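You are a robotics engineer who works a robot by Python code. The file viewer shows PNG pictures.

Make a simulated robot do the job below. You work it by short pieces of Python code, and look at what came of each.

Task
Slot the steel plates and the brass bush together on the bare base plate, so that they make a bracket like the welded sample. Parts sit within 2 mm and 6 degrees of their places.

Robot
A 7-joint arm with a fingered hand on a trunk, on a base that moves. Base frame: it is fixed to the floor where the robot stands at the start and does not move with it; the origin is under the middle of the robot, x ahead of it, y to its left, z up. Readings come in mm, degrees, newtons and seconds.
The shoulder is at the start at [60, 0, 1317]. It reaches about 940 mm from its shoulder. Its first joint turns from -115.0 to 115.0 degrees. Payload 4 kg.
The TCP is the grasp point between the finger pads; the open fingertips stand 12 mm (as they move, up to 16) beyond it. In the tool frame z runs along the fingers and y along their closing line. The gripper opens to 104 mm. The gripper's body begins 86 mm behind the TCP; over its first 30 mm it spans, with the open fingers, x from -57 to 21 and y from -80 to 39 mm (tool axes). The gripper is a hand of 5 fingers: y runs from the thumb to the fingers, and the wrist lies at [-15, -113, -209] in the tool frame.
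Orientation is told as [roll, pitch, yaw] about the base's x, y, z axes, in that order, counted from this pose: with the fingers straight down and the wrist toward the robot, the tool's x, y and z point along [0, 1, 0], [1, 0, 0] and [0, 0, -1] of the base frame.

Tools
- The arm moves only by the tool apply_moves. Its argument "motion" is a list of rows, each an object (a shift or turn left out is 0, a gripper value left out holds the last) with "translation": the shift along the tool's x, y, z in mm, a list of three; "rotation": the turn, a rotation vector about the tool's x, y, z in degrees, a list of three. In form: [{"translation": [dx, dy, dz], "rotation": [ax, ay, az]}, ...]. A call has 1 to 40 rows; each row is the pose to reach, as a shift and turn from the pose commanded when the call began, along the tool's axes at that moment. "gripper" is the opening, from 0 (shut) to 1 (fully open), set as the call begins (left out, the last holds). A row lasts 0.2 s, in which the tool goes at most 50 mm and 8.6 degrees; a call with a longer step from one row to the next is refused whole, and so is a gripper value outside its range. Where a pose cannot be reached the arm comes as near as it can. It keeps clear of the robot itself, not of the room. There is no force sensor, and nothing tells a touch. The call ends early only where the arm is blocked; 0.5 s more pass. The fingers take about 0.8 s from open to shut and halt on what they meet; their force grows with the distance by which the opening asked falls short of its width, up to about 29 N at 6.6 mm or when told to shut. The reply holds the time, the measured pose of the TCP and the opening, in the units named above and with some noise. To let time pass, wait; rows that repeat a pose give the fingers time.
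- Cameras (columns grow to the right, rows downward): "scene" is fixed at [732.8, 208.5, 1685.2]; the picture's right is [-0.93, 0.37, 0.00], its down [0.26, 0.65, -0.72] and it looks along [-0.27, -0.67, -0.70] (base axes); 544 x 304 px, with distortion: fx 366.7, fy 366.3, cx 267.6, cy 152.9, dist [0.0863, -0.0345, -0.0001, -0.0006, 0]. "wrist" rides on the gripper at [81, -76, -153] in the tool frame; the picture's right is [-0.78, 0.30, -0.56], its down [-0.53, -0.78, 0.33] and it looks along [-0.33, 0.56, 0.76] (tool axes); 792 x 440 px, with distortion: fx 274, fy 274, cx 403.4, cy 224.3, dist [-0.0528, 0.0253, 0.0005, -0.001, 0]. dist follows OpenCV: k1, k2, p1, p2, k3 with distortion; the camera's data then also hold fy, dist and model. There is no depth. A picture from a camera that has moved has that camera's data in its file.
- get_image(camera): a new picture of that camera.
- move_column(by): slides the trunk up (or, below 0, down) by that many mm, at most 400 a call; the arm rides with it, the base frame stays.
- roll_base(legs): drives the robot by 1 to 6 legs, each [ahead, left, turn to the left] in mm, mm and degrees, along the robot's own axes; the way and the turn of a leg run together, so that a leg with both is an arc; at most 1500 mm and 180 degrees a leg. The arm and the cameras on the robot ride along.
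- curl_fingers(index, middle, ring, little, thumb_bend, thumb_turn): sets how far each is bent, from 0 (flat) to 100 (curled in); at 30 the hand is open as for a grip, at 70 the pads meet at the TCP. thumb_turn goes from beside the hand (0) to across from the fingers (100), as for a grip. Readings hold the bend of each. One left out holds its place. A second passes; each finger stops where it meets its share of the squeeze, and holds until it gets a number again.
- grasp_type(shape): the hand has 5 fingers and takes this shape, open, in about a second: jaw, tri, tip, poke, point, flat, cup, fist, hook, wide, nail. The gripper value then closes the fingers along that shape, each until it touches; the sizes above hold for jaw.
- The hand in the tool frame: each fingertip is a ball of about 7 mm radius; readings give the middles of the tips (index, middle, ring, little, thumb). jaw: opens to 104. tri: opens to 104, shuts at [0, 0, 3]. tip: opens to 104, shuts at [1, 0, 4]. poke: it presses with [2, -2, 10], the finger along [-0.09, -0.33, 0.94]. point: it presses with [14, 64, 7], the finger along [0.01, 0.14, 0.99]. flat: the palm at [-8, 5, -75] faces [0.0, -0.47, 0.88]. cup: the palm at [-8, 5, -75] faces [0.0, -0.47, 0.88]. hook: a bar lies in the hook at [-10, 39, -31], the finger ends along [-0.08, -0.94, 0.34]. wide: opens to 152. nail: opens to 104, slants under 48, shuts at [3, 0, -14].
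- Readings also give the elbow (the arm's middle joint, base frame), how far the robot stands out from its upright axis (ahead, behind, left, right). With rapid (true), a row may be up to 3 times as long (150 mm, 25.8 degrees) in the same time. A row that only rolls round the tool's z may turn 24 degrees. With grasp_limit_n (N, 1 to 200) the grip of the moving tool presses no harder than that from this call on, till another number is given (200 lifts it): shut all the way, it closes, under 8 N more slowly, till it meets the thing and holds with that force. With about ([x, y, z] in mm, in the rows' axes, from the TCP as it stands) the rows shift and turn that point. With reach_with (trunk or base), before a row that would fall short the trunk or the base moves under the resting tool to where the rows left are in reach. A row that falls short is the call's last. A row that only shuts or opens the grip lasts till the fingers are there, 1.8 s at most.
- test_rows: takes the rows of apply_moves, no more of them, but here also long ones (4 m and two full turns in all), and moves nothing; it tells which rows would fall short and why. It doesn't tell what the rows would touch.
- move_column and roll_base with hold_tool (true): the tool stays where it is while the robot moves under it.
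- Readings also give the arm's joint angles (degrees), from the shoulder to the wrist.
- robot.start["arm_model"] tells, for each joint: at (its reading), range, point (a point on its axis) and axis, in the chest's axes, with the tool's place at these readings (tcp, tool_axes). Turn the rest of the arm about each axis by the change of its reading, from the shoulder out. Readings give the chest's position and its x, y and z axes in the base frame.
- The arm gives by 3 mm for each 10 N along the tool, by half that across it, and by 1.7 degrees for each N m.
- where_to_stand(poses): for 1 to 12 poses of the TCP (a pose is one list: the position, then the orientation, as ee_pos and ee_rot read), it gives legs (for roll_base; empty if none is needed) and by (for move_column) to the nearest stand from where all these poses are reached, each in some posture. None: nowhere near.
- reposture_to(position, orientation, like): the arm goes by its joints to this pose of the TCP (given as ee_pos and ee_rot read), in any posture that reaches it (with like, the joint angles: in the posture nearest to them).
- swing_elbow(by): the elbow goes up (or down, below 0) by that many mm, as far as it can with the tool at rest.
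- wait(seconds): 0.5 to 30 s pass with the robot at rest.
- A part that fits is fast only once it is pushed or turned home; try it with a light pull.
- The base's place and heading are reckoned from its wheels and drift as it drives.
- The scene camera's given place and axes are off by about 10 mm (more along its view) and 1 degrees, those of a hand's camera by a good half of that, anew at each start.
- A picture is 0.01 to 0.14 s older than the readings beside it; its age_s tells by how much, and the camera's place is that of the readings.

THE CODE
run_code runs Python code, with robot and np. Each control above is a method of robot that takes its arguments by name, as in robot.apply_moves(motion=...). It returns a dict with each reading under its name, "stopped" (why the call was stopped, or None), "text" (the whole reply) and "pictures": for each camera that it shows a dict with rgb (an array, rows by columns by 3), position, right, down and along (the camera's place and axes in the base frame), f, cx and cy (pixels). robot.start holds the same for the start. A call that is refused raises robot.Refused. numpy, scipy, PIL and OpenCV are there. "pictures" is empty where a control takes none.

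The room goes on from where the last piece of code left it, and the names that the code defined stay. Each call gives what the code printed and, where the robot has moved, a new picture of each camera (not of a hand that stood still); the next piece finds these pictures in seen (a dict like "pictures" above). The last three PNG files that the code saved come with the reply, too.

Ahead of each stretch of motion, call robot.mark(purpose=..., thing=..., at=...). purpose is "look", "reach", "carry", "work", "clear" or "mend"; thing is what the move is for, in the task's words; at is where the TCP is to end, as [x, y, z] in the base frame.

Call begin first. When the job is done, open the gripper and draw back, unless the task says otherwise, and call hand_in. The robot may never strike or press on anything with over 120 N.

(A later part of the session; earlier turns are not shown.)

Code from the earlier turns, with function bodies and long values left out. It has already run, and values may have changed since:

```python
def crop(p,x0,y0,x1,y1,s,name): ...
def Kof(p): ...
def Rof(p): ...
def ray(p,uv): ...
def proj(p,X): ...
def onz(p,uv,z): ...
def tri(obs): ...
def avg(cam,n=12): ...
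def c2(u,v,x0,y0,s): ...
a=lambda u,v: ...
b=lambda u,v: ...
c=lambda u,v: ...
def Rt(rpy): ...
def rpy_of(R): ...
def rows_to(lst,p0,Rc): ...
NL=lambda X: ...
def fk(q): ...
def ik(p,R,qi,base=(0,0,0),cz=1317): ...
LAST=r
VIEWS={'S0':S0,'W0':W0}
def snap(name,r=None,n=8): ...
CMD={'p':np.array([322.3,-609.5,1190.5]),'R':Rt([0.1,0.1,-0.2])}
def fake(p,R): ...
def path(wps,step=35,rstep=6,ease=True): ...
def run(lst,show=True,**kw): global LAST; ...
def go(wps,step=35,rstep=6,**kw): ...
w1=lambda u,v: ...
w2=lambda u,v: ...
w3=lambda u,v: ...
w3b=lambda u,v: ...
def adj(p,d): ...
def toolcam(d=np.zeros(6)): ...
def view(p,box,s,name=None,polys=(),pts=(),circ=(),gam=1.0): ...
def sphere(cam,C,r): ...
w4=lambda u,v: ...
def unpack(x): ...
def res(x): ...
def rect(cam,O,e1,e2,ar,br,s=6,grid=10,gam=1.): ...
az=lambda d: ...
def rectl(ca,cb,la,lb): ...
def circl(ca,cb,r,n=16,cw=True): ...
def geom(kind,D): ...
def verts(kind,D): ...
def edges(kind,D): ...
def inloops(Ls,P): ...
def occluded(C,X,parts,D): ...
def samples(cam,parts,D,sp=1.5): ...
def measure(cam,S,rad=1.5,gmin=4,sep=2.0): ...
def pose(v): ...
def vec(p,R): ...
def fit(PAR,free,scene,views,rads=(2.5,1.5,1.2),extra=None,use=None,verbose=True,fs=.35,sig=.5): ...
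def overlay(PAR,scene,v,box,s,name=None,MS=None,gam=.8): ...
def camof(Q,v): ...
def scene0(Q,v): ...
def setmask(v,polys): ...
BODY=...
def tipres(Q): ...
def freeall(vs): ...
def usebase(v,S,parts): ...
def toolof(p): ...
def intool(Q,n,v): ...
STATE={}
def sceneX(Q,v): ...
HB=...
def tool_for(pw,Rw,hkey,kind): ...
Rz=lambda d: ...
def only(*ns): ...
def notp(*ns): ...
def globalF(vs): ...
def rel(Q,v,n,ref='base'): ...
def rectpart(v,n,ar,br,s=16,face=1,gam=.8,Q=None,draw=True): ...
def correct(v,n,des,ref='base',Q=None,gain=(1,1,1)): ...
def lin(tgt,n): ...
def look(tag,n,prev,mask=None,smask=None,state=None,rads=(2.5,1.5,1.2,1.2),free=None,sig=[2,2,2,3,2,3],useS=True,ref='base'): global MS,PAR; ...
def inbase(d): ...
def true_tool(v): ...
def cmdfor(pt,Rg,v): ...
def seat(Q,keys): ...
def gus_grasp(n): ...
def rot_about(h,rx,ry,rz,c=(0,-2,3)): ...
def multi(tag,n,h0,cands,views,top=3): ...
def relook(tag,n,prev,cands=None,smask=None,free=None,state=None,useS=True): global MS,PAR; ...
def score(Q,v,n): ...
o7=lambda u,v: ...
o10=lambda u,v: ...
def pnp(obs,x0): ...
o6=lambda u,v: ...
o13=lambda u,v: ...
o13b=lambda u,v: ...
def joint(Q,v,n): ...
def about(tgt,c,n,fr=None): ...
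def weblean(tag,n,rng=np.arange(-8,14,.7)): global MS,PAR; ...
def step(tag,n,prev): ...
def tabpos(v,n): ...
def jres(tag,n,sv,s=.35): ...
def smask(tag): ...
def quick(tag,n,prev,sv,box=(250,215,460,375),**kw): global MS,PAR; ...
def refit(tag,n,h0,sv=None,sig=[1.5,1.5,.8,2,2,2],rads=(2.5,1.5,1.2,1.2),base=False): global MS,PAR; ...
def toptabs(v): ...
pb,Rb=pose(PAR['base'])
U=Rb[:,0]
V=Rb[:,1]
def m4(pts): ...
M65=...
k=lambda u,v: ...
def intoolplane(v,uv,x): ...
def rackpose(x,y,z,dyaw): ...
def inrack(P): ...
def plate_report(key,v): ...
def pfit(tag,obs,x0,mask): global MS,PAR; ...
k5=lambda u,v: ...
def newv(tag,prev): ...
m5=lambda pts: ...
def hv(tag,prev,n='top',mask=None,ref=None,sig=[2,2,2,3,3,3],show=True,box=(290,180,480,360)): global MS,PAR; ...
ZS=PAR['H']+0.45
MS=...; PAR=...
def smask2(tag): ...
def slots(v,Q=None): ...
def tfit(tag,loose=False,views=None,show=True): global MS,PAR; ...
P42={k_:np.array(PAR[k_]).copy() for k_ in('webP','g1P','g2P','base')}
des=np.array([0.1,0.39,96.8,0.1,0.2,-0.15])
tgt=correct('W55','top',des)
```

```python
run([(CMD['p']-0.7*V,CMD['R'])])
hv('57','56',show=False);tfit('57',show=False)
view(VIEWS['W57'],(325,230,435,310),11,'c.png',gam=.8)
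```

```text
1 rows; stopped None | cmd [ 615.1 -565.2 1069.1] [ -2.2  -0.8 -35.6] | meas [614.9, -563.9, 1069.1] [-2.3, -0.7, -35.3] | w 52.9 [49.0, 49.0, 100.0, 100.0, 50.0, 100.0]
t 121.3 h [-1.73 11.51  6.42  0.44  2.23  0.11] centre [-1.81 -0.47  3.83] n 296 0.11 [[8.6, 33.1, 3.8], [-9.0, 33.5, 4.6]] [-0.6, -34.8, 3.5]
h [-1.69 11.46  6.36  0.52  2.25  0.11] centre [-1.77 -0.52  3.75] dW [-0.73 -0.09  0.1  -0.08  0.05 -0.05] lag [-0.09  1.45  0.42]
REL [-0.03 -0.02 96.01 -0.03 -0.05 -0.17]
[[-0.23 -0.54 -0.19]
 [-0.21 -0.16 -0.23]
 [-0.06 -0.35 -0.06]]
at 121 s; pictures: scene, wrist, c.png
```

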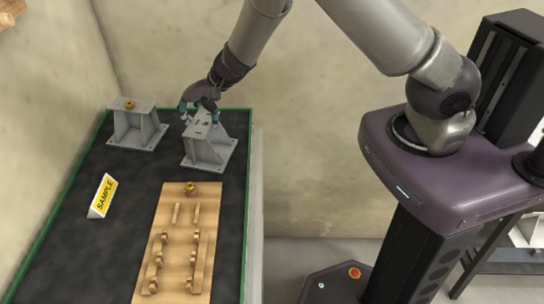

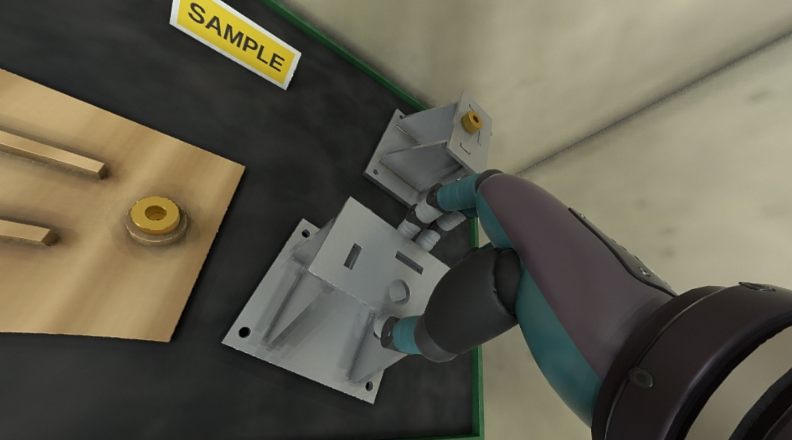

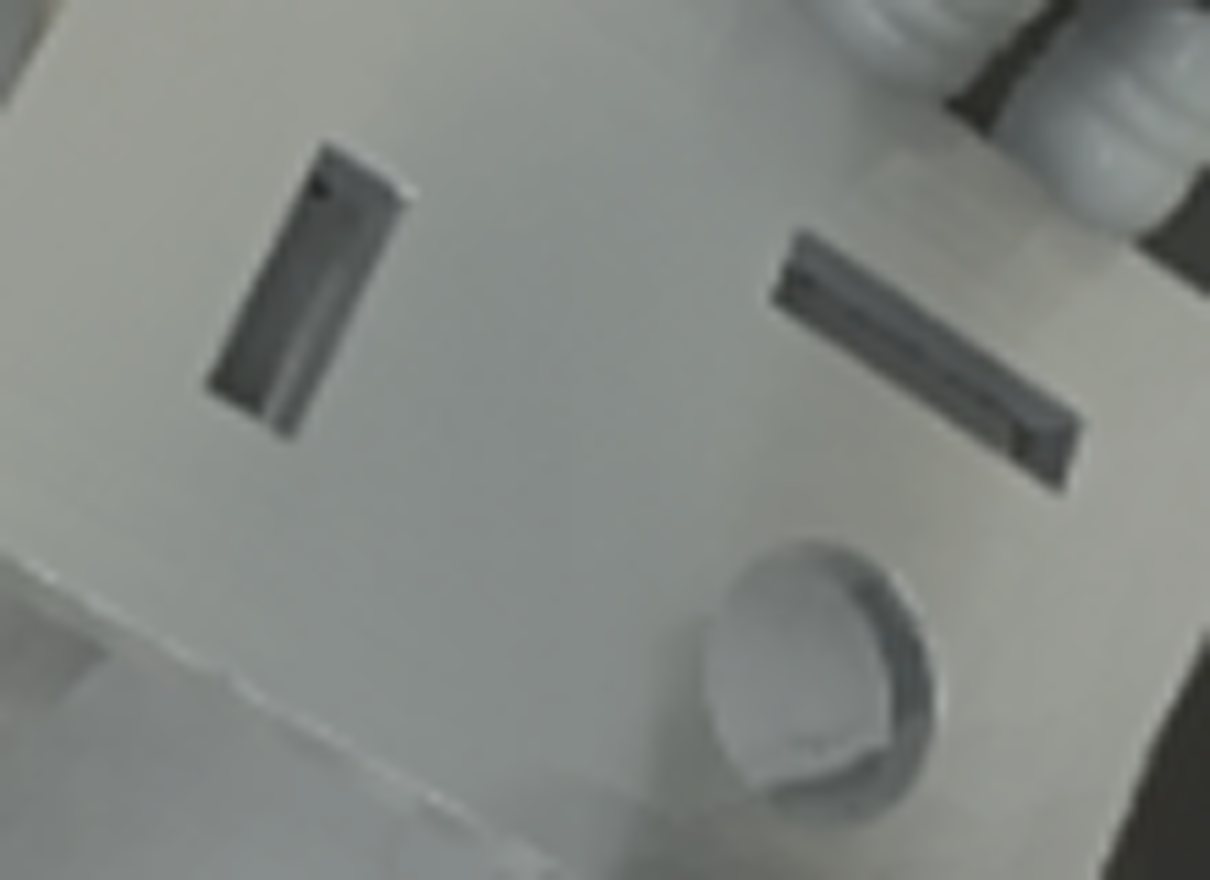

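```python
pc=CMD['p']+0.35*V+0.1*U
run([(pc-[0,0,z_],CMD['R']) for z_ in(0.3,1.5,3)])
hv('58','57',show=False);tfit('58',show=False)
view(VIEWS['W58'],(325,230,435,310),11,'c.png',gam=.8)
```

```text
3 rows; stopped None | cmd [ 615.3 -564.9 1066.1] [ -2.2  -0.8 -35.6] | meas [615.5, -565.0, 1068.4] [-2.3, -0.7, -35.3] | w 53.0 [49.0, 49.0, 100.0, 100.0, 50.0, 100.0]
t 122.4 h [-1.05 11.51  6.78  0.69  3.95  0.55] centre [-1.12 -0.46  4.14] n 309 0.11 [[8.6, 33.1, 3.8], [-9.0, 33.5, 4.6]] [-0.2, -35.5, 2.1]
h [-0.99 11.5   6.76  0.73  4.03  0.52] centre [-1.07 -0.47  4.12] dW [-1.99 -0.46  1.16 -0.09  0.08 -0.09] lag [-0.24  0.79  0.53]
REL [-0.02  0.36 92.71  1.72  0.03 -0.49]
[[ 0.   -0.13 -2.23]
 [-0.43  0.2  -4.74]
 [-0.05 -0.06 -3.36]]
at 122 s; pictures: scene, wrist, c.png
```

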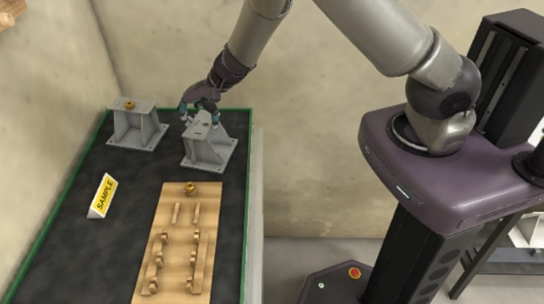

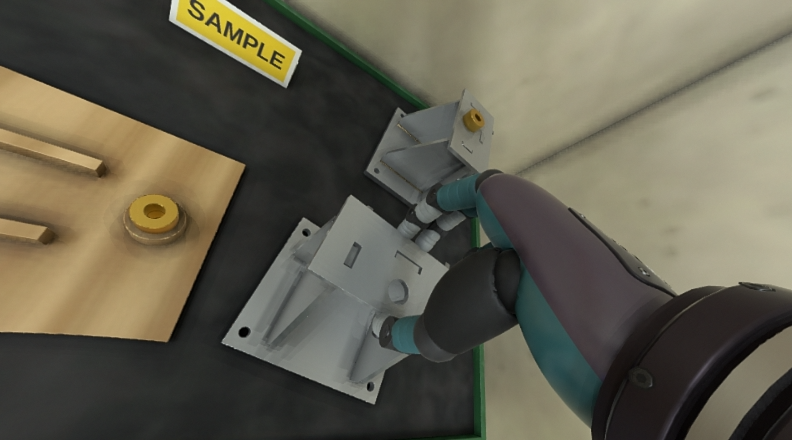

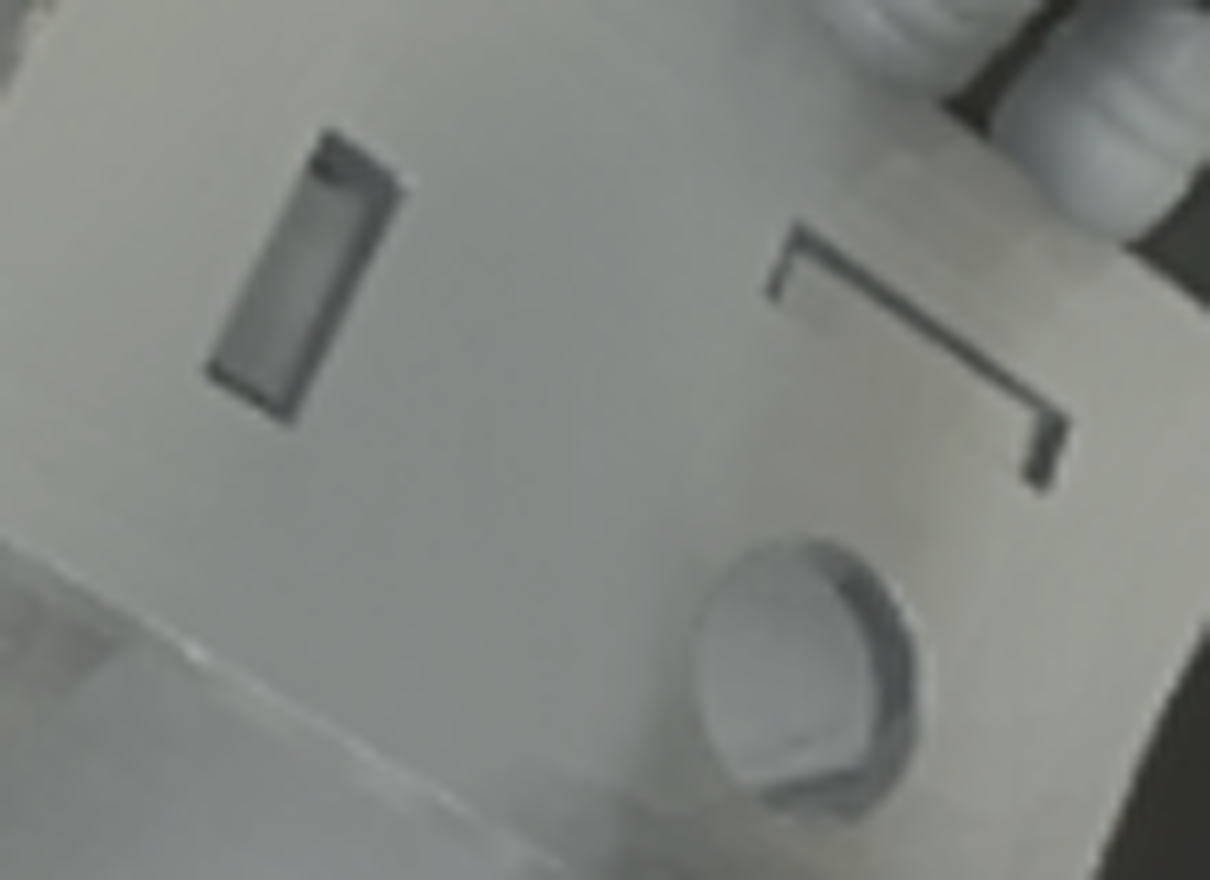

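```python
des=np.array([0.0,0.36,ZS-2.0,0,0,-0.3])
tgt=correct('W58','top',des);print((tgt[0]-CMD['p'])@Rb,rpy_of(tgt[1]))
run(lin(tgt,3))
hv('59','58',show=False);tfit('59',show=True)
view(VIEWS['W59'],(325,230,435,310),11,'c.png',gam=.8)
```

```text
[ 0.012  0.139 -4.535] [ -3.889  -0.775 -35.405]
3 rows; stopped None | cmd [ 615.4 -564.8 1061.6] [ -3.9  -0.8 -35.4] | meas [616.7, -563.9, 1065.4] [-3.6, -0.9, -35.4] | w 52.8 [49.0, 49.0, 100.0, 100.0, 50.0, 100.0]
t 123.2 h [-0.93 11.29  6.21  0.57  3.77 -0.06] centre [-1.11 -0.68  3.59] n 251 0.12 [[8.6, 33.1, 3.8], [-7.5, 34.2, 3.8]] [-0.2, -35.5, 2.1]
h [-0.93 11.25  6.13  0.6   3.75 -0.04] centre [-1.11 -0.73  3.51] dW [-0.05  0.11 -1.08 -0.06  0.1   0.05] lag [0.41 1.3  2.34]
REL [ 0.4   0.98 90.68  0.26 -0.27  0.08]
[[-0.01  0.36 -5.39]
 [ 0.36  0.73 -5.84]
 [ 0.35  0.63 -5.39]]
at 123 s; pictures: scene, wrist, a.png, c.png
```

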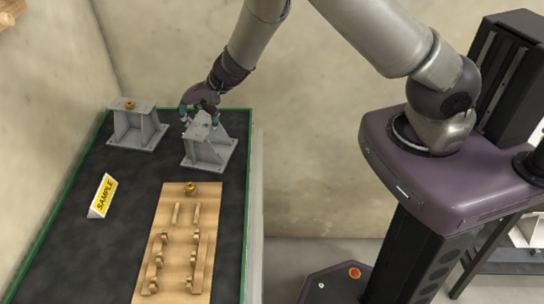

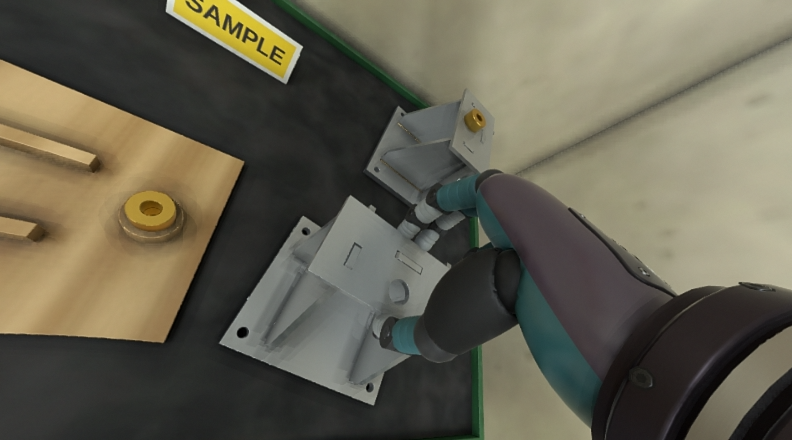

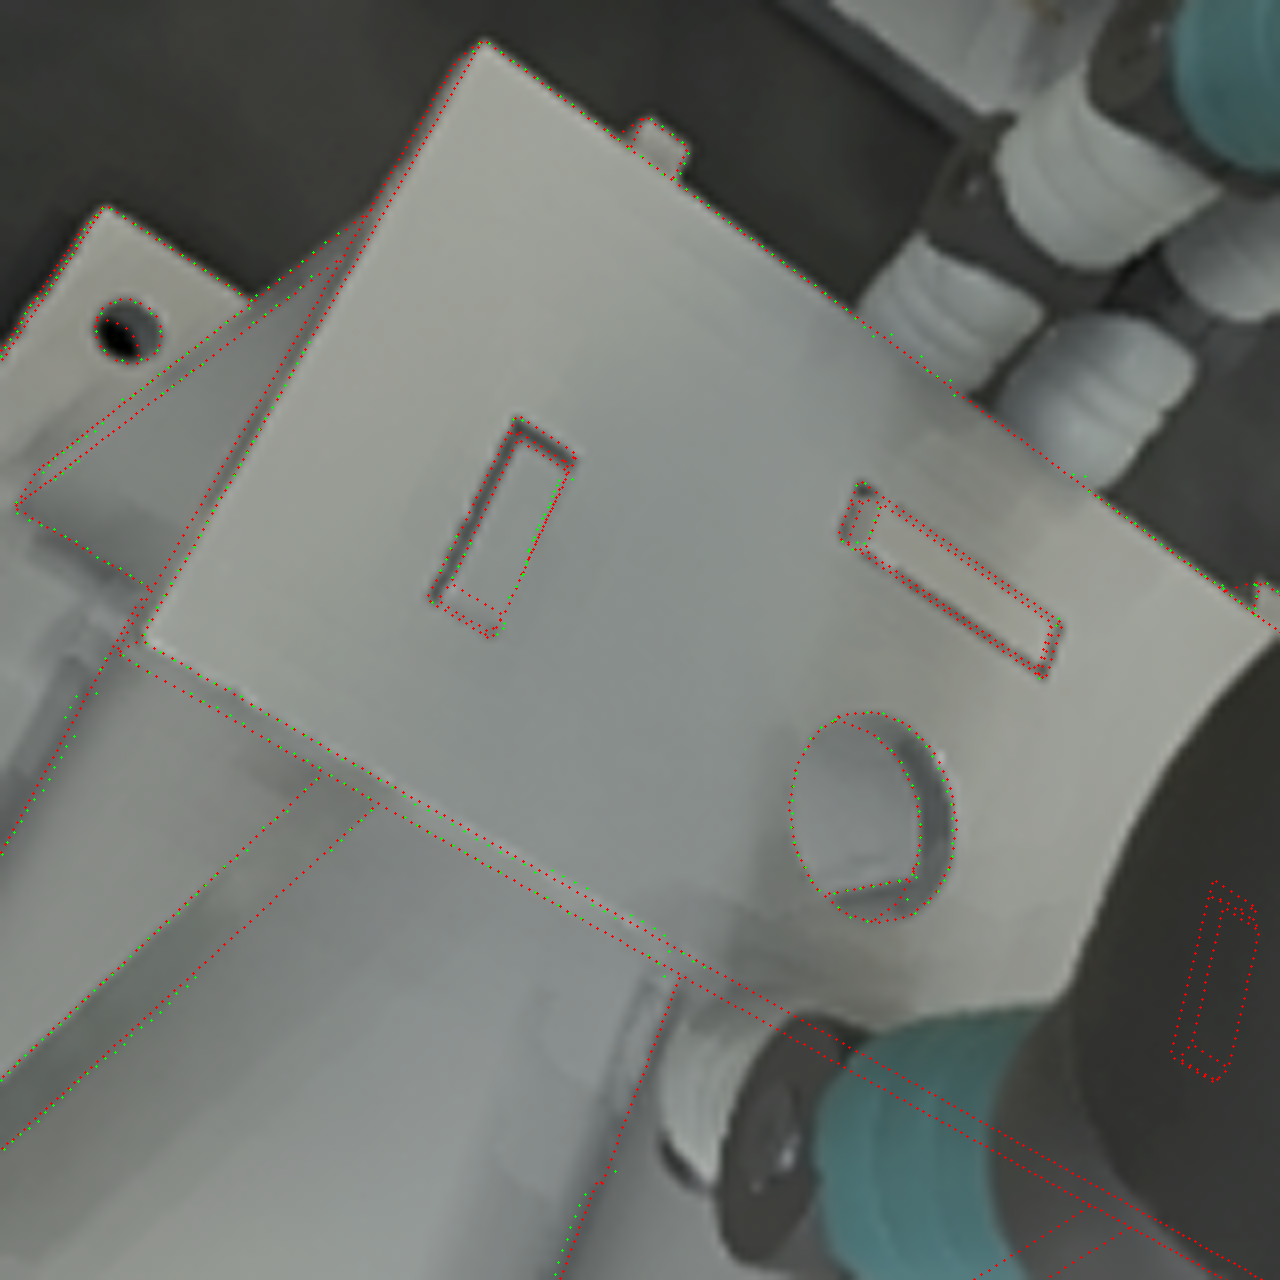

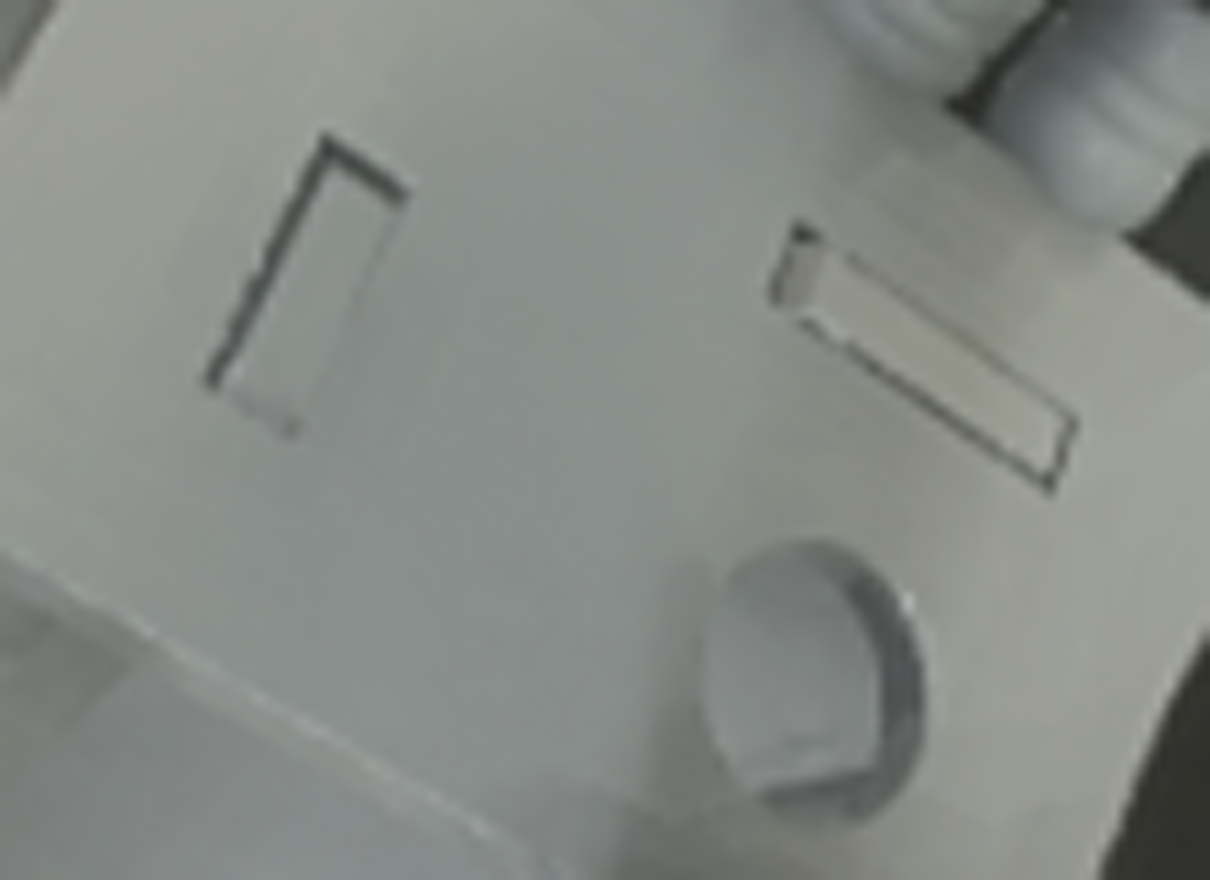

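```python
PAR['topP']=vec(*sceneX(PAR,'W59')[1]['top'][1])
pc=CMD['p'].copy();Rc_=CMD['R']
robot.mark(purpose="clear",thing="top plate",at=(pc+[0,0,30]).round(1).tolist())
Rn=Rt([-1.5,-0.3,-34])
run([(pc+[0,0,1.0],Rc_),(pc+[0,0,5],Rc_),(pc+[0,0,18],Rc_),(pc+[0,0,30]+4*V,Rn)],gripper=0.66)
snap('60');PAR['dW60']=np.zeros(6);STATE['60']=dict(STATE['59']);STATE['60']['top']='topP';setmask('W60',M65);smask2('60')
Fq={'topP':(None,[1,1,1,1,1,1]),'dW60':(np.zeros(6),[.8,.8,.8,.12,.12,.12]),'webP':(P42['webP'],[.3,.3,.03,.4,.05,.3]),'g1P':(P42['g1P'],[.3,.3,.03,.4,.1,.4]),'g2P':(P42['g2P'],[.3,.3,.03,.4,.1,.4]),'base':(P42['base'],[.3,.3,.02,0,0,.3])}
PAR,MS=fit(PAR,Fq,sceneX,['W60','S60'],rads=(2.5,1.5,1.2,1.2),use=lambda v,S,parts:usebase(v,S,parts)&(S['part']!='bush'),verbose=False)
for n in('web','g1','g2','top'): print(n,rel(PAR,'W60',n).round(2))
print(PAR['base'].round(2),PAR['dW60'].round(2))
PAR,M2=fit(PAR,{'bush2':(None,[1,1,.02,0,0,0])},sceneX,['W60','S60'],rads=(2.5,1.5,1.2),use=only('bush'))
overlay(PAR,sceneX,'W60',(220,190,460,400),5,'a.png',MS)
```

```text
4 rows; stopped None | cmd [ 617.7 -561.6 1091.6] [ -1.5  -0.3 -34. ] | meas [618.3, -560.2, 1091.9] [-1.7, -0.5, -34.0] | w 69.0 [43.0, 44.0, 96.0, 97.0, 43.0, 99.0]
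web [  0.04   0.49   0.43  -0.09   0.14 -90.09]
g1 [ -0.12 -40.26   0.6   -0.16   0.05  -0.44]
g2 [ 0.26 40.92  0.51  0.06  0.01  0.84]
top [ 0.4   0.85 90.65  0.44 -0.27  0.13]
[ 624.2  -572.12  967.36    0.      0.    -35.35] [ 0.39 -1.19 -0.49  0.06  0.   -0.01]
W60 128 med 0.25; S60 36 med 0.30; 

bush2 [ 685.3  -428.81  978.67    0.      0.      0.  ] [0.06 0.06 0.02]
at 125 s; pictures: scene, wrist, a.png
```

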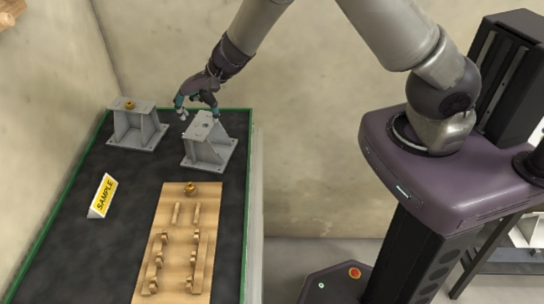

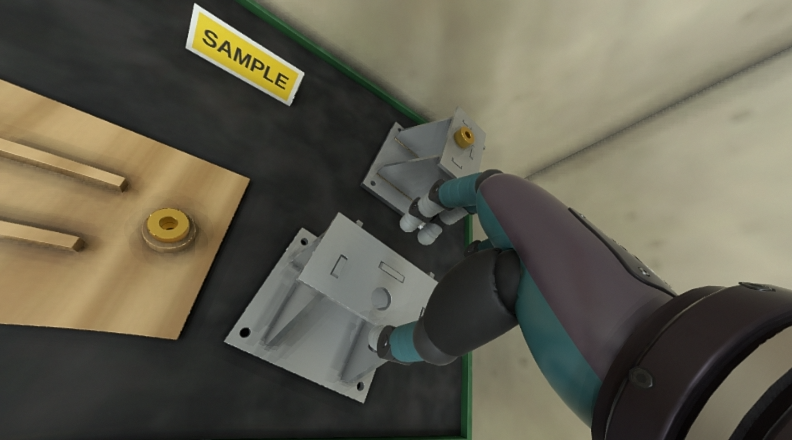

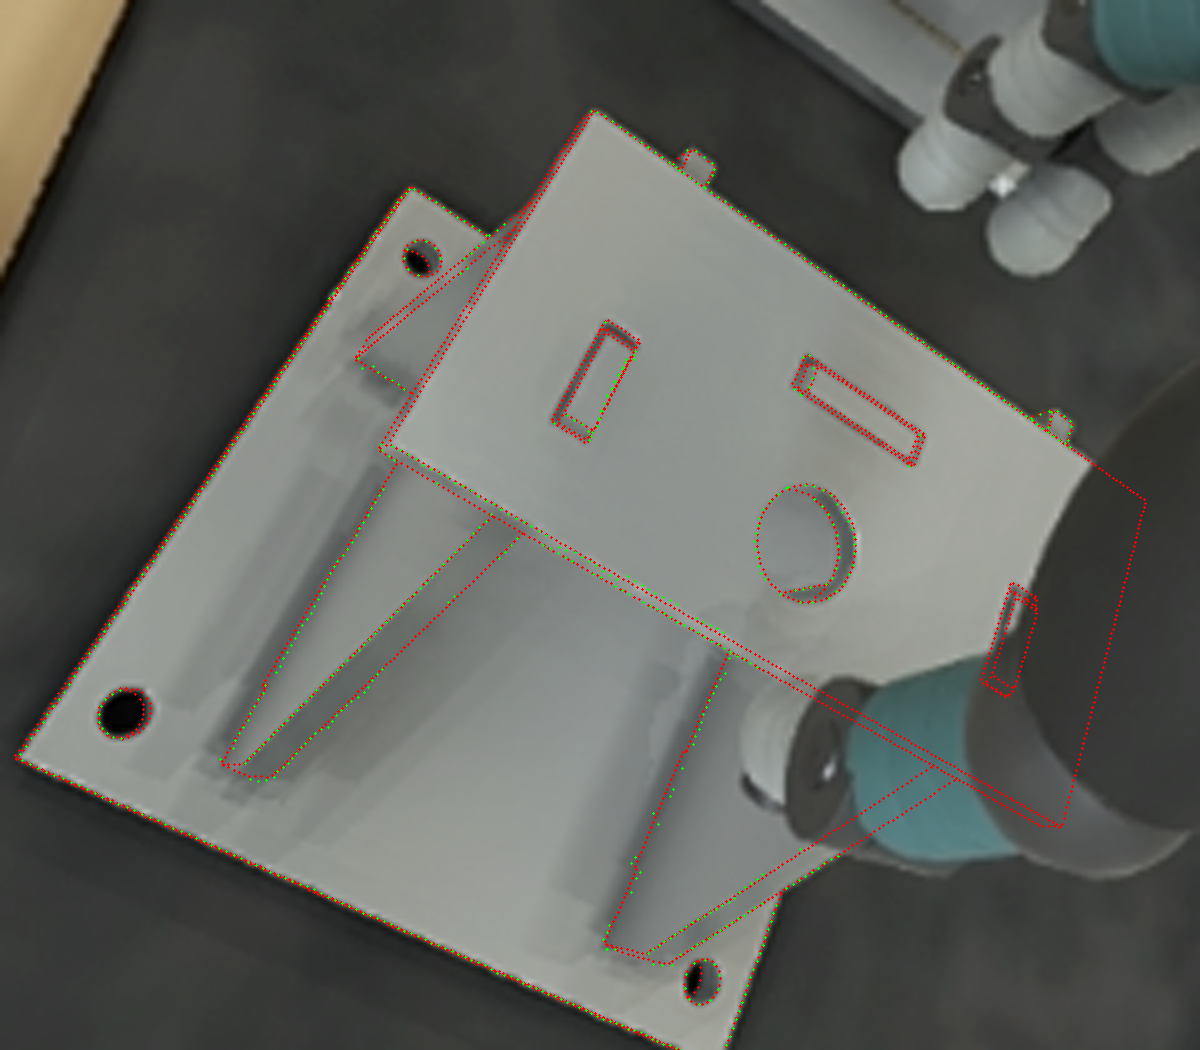

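```python
pb,Rb=pose(PAR['base']);U=Rb[:,0];V=Rb[:,1]
Rbu=Rt([0,0,-30]);gb=np.r_[PAR['bush2'][:2],992.0]-0.55*Rbu[:,1]
hov=gb+[0,0,21]-[0,0.8,1.0]
wps=[(np.array([648,-503,1090.]),Rt([-.7,0,-32.5])),(np.array([678,-444,1060.]),Rbu),(hov+[-0.5,-1,16],Rbu),(hov,Rbu)]
lst=path(wps,step=32)
print(len(lst),robot.test_rows(motion=rows_to(lst,CMD['p'],CMD['R']))['text'][:60])
robot.mark(purpose="reach",thing="brass bush",at=gb.round(1).tolist())
run(lst,gripper=0.36)
snap('61');PAR['dW61']=np.zeros(6);STATE['61']=dict(STATE['60']);VIEWS['W61']['mask']=VIEWS['W4']['mask'];smask('61')
PAR,MS=fit(PAR,{'dW61':(np.zeros(6),[.8,.8,.8,.12,.12,.12])},sceneX,['W61'],rads=(2.5,1.5,1.2),use=lambda v,S,parts:usebase(v,S,parts)&(S['part']!='bush'))
PAR,MS=fit(PAR,{'bush2':(None,[2,2,.3,0,0,0])},sceneX,['W61'],rads=(3,2,1.2),use=only('bush'))
print(intool(PAR,'bush2','W61')[0].round(2),(true_tool('W61')[0]-CMD['p']).round(2))
overlay(PAR,sceneX,'W61',(330,200,460,350),8,'a.png',MS)
```

```text
7 every row is in reach
fingertips at the last pose, as now be
7 rows; stopped None | cmd [ 684.8 -429.3 1012. ] [  0.   0. -30.] | meas [683.9, -429.4, 1013.9] [-0.2, -0.1, -29.6] | w 37.0 [56.0, 56.0, 95.0, 96.0, 56.0, 100.0]
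W61 286 med 0.09; 

dW61 [-0.43 -1.15 -0.1   0.01  0.01 -0.17] [0.37 0.35 0.53 0.06 0.08 0.06]
W61 98 med 0.22; 

bush2 [ 685.82 -428.96  978.67    0.      0.      0.  ] [0.12 0.19 0.29]
[-0.04  1.62 34.19] [-0.3   1.22  0.85]
at 127 s; pictures: scene, wrist, a.png
```

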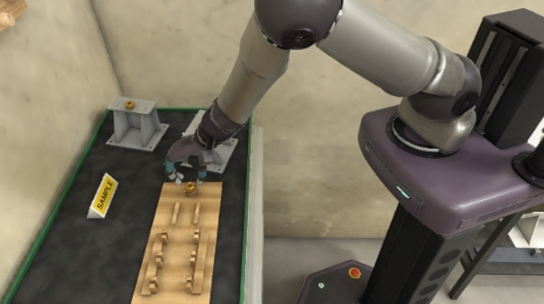

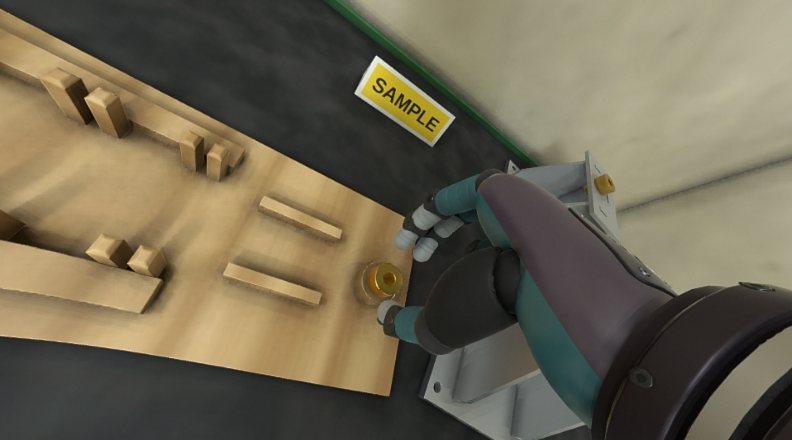

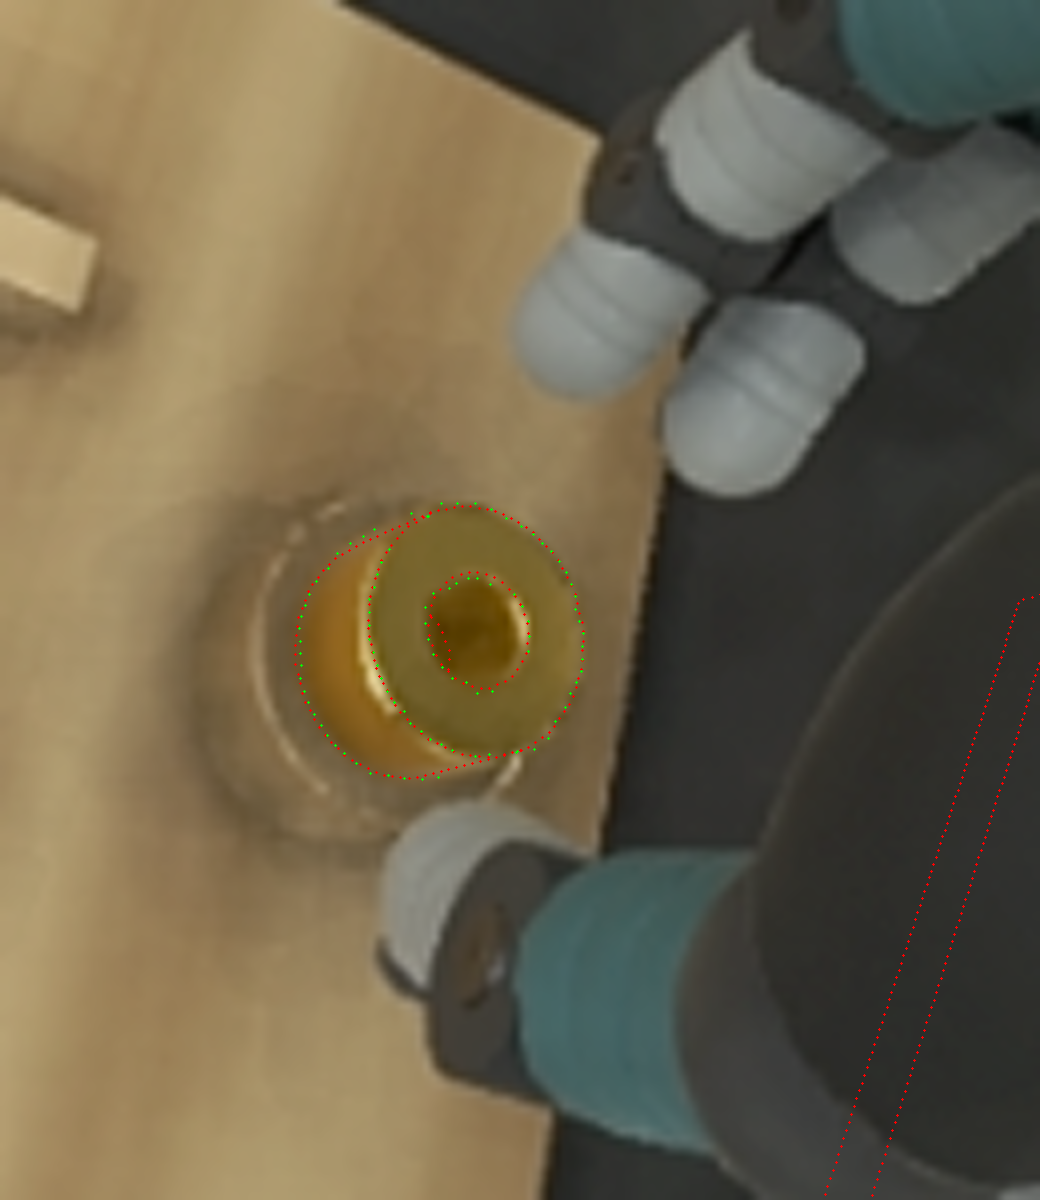

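```python
pc=CMD['p']+1.0*CMD['R'][:,1]
run([(pc-[0,0,z_],CMD['R']) for z_ in(10,18,21.2)])
run([(CMD['p'],CMD['R'])],gripper=0.08,grasp_limit_n=7)
snap('62');PAR['dW62']=PAR['dW61'].copy();STATE['62']=dict(STATE['61']);smask('62')
print(LAST['fingertips'])
overlay(PAR,sceneX,'W62',(350,215,460,335),10,'a.png',None)
```

```text
3 rows; stopped None | cmd [ 685.7 -429.8  990.8] [  0.   0. -30.] | meas [686.9, -428.3, 992.1] [-0.2, 0.0, -29.6] | w 37.0 [56.0, 56.0, 95.0, 96.0, 56.0, 100.0]
1 rows; stopped None | cmd [ 685.7 -429.8  990.8] [  0.   0. -30.] | meas [686.8, -428.3, 992.2] [-0.2, -0.1, -29.6] | w 20.9 [64.0, 62.0, 100.0, 100.0, 62.0, 100.0]
[[9.0, 14.8, 3.5], [-8.8, 17.7, 2.5], [-25.2, -5.2, -65.1], [-35.9, -6.1, -69.9], [-0.2, -16.4, 1.9]]
at 130 s; pictures: scene, wrist, a.png
```

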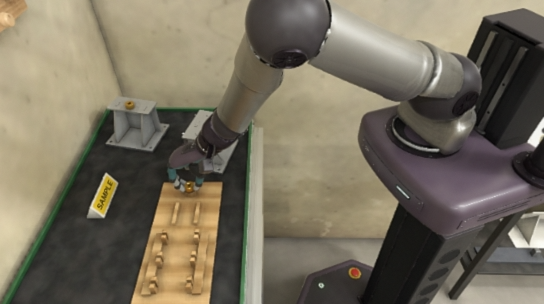

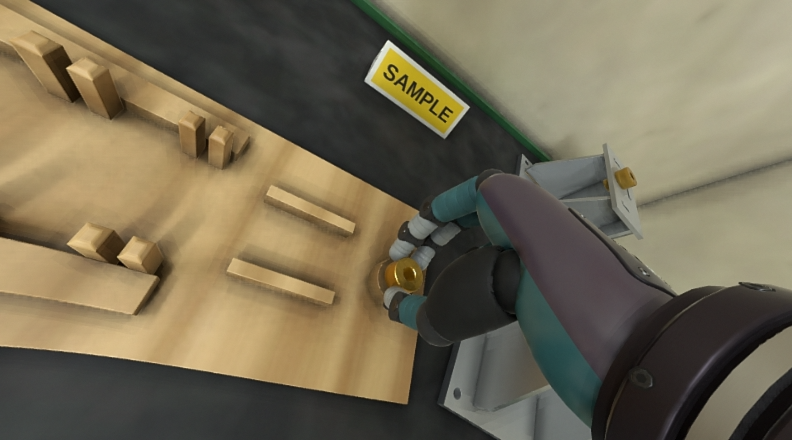

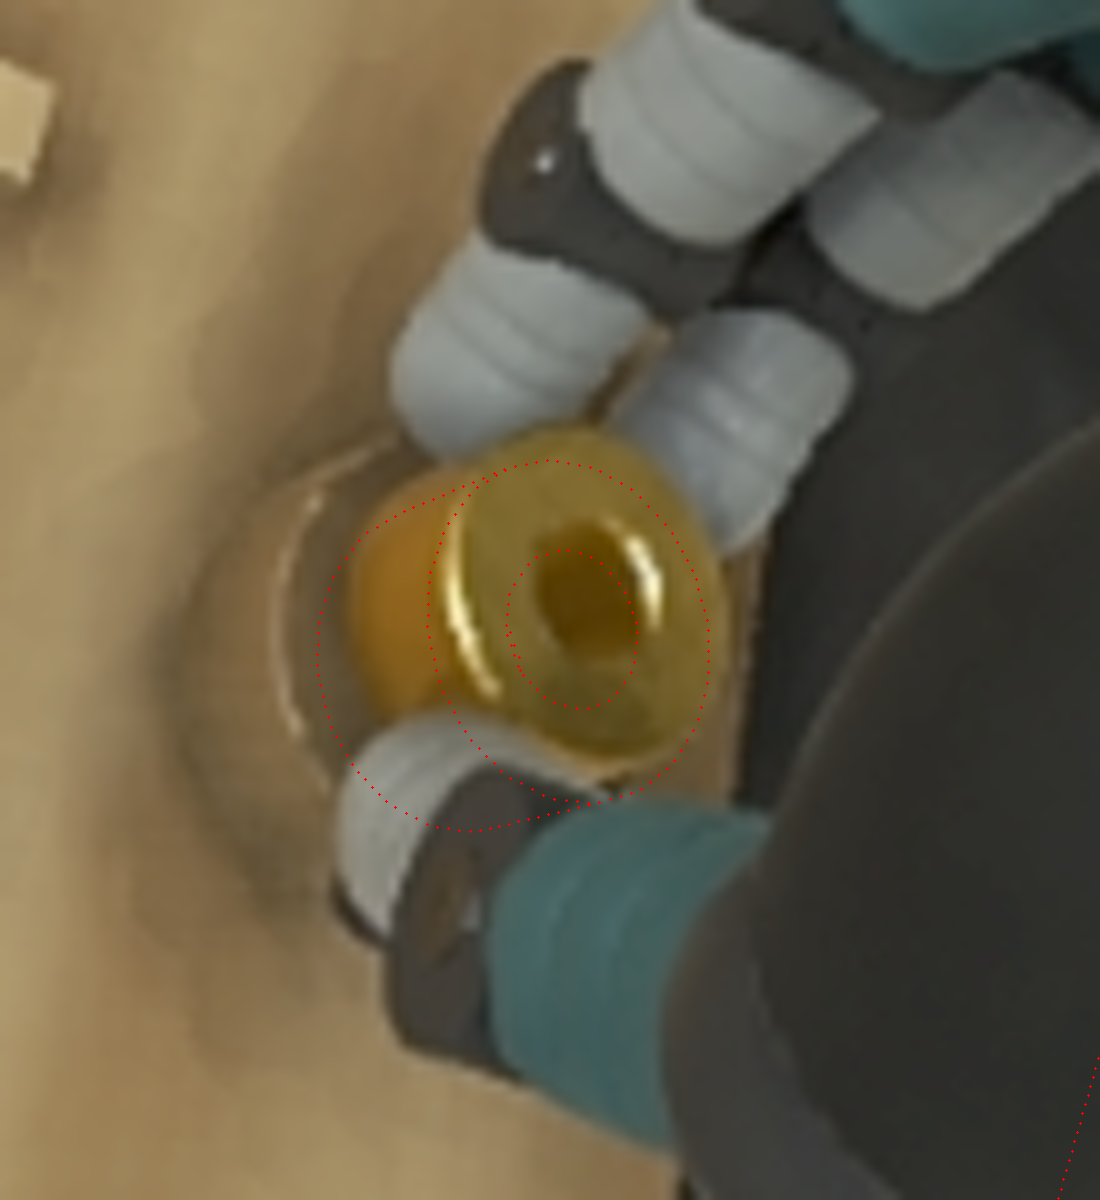

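```python
k10=lambda pts:np.array([c2(a_,b_,350,215,10) for a_,b_ in pts])
MB=[k10([(325,900),(330,770),(380,705),(470,695),(620,780),(770,800),(1100,400),(1100,1200),(600,1200),(380,1060)]),BODY,k10([(470,240),(560,50),(1100,0),(1100,400),(780,520),(735,560),(700,470),(600,405),(520,425),(450,470),(380,420),(385,330)])]
setmask('W62',MB)
q,S_=intool(PAR,'bush2','W62');PAR['h_62']=vec(q+[-2,1,0],np.eye(3));STATE['62']['bush']='h_62'
PAR,MS=fit(PAR,{'h_62':(None,[3,3,1.5,4,4,0])},sceneX,['W62'],rads=(3,2,1.2,1.2),use=only('bush'))
overlay(PAR,sceneX,'W62',(370,240,440,310),14,'a.png',MS)
view(VIEWS['W62'],(585,150,655,210),16,'b.png',gam=.7)
print(geom('bush',PAR)[1:3])
```

```text
W62 82 med 0.30; 

h_62 [-2.52  1.65 12.37 -0.96  1.39  0.  ] [0.57 0.73 0.99 1.26 0.81]
(0, 14.504502196631693)
at 130 s; pictures: a.png, b.png
```

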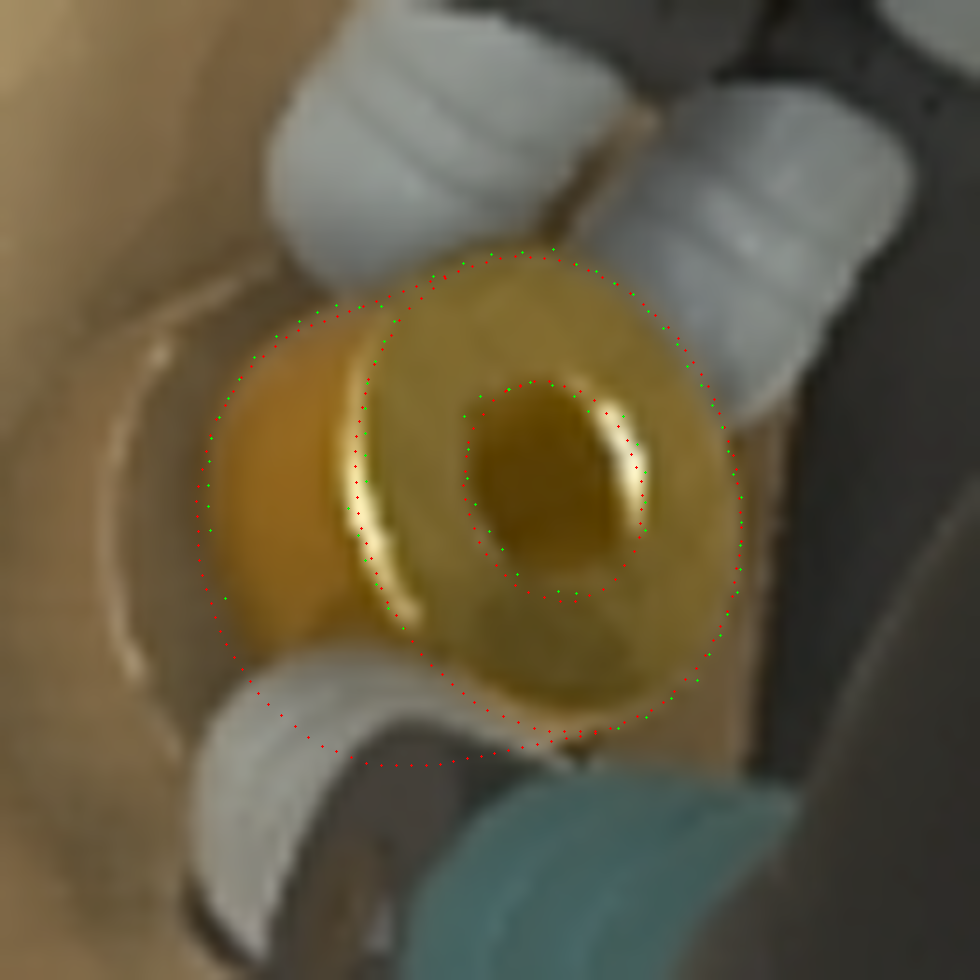

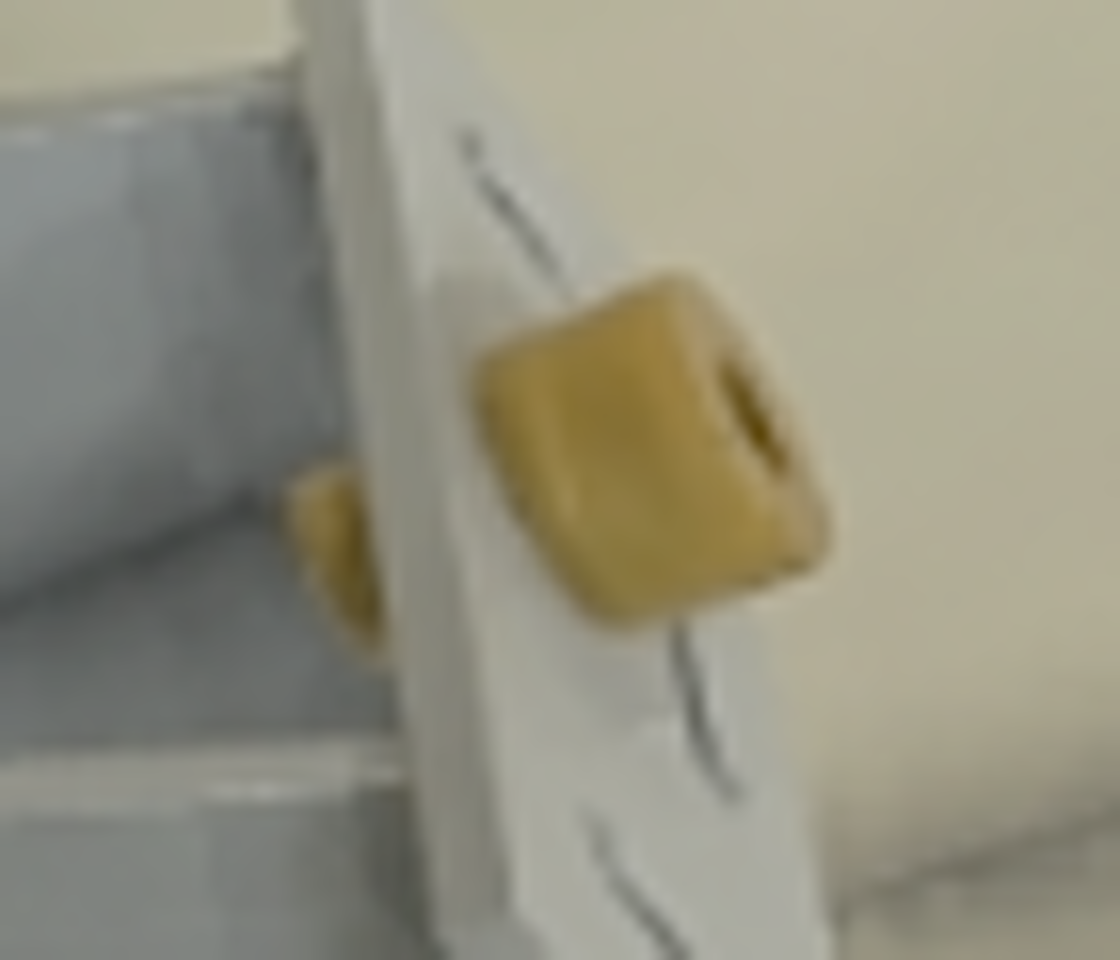

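```python
ptop,Rtop=pose(PAR['topP']);hole=ptop+Rtop@[-PAR['th'],0,PAR['tt']];print(hole.round(2))
robot.mark(purpose="carry",thing="brass bush",at=(hole+[0,0,12.5]).round(1).tolist())
pc=CMD['p'].copy()
run([(pc+[0,0,z_],CMD['R']) for z_ in(4,11,20,30)])
snap('63');PAR['dW63']=PAR['dW61'].copy();STATE['63']=dict(STATE['62']);STATE['63']['bush']='h_63';PAR['h_63']=PAR['h_62'].copy();setmask('W63',MB)
print(LAST['fingertips'])
overlay(PAR,sceneX,'W63',(360,240,440,315),13,'a.png',None)
view(VIEWS['S63'],(165,150,215,205),18,'b.png',gam=.8)
```

```text
[ 606.21 -558.43 1062.85]
4 rows; stopped None | cmd [ 685.7 -429.8 1020.8] [  0.   0. -30.] | meas [685.1, -428.1, 1021.8] [-0.2, -0.1, -29.6] | w 20.6 [64.0, 63.0, 100.0, 100.0, 62.0, 100.0]
[[9.0, 14.8, 3.5], [-8.8, 17.7, 2.5], [-25.1, -4.3, -66.1], [-35.7, -6.3, -70.8], [-0.2, -16.4, 1.9]]
at 131 s; pictures: scene, wrist, a.png, b.png
```

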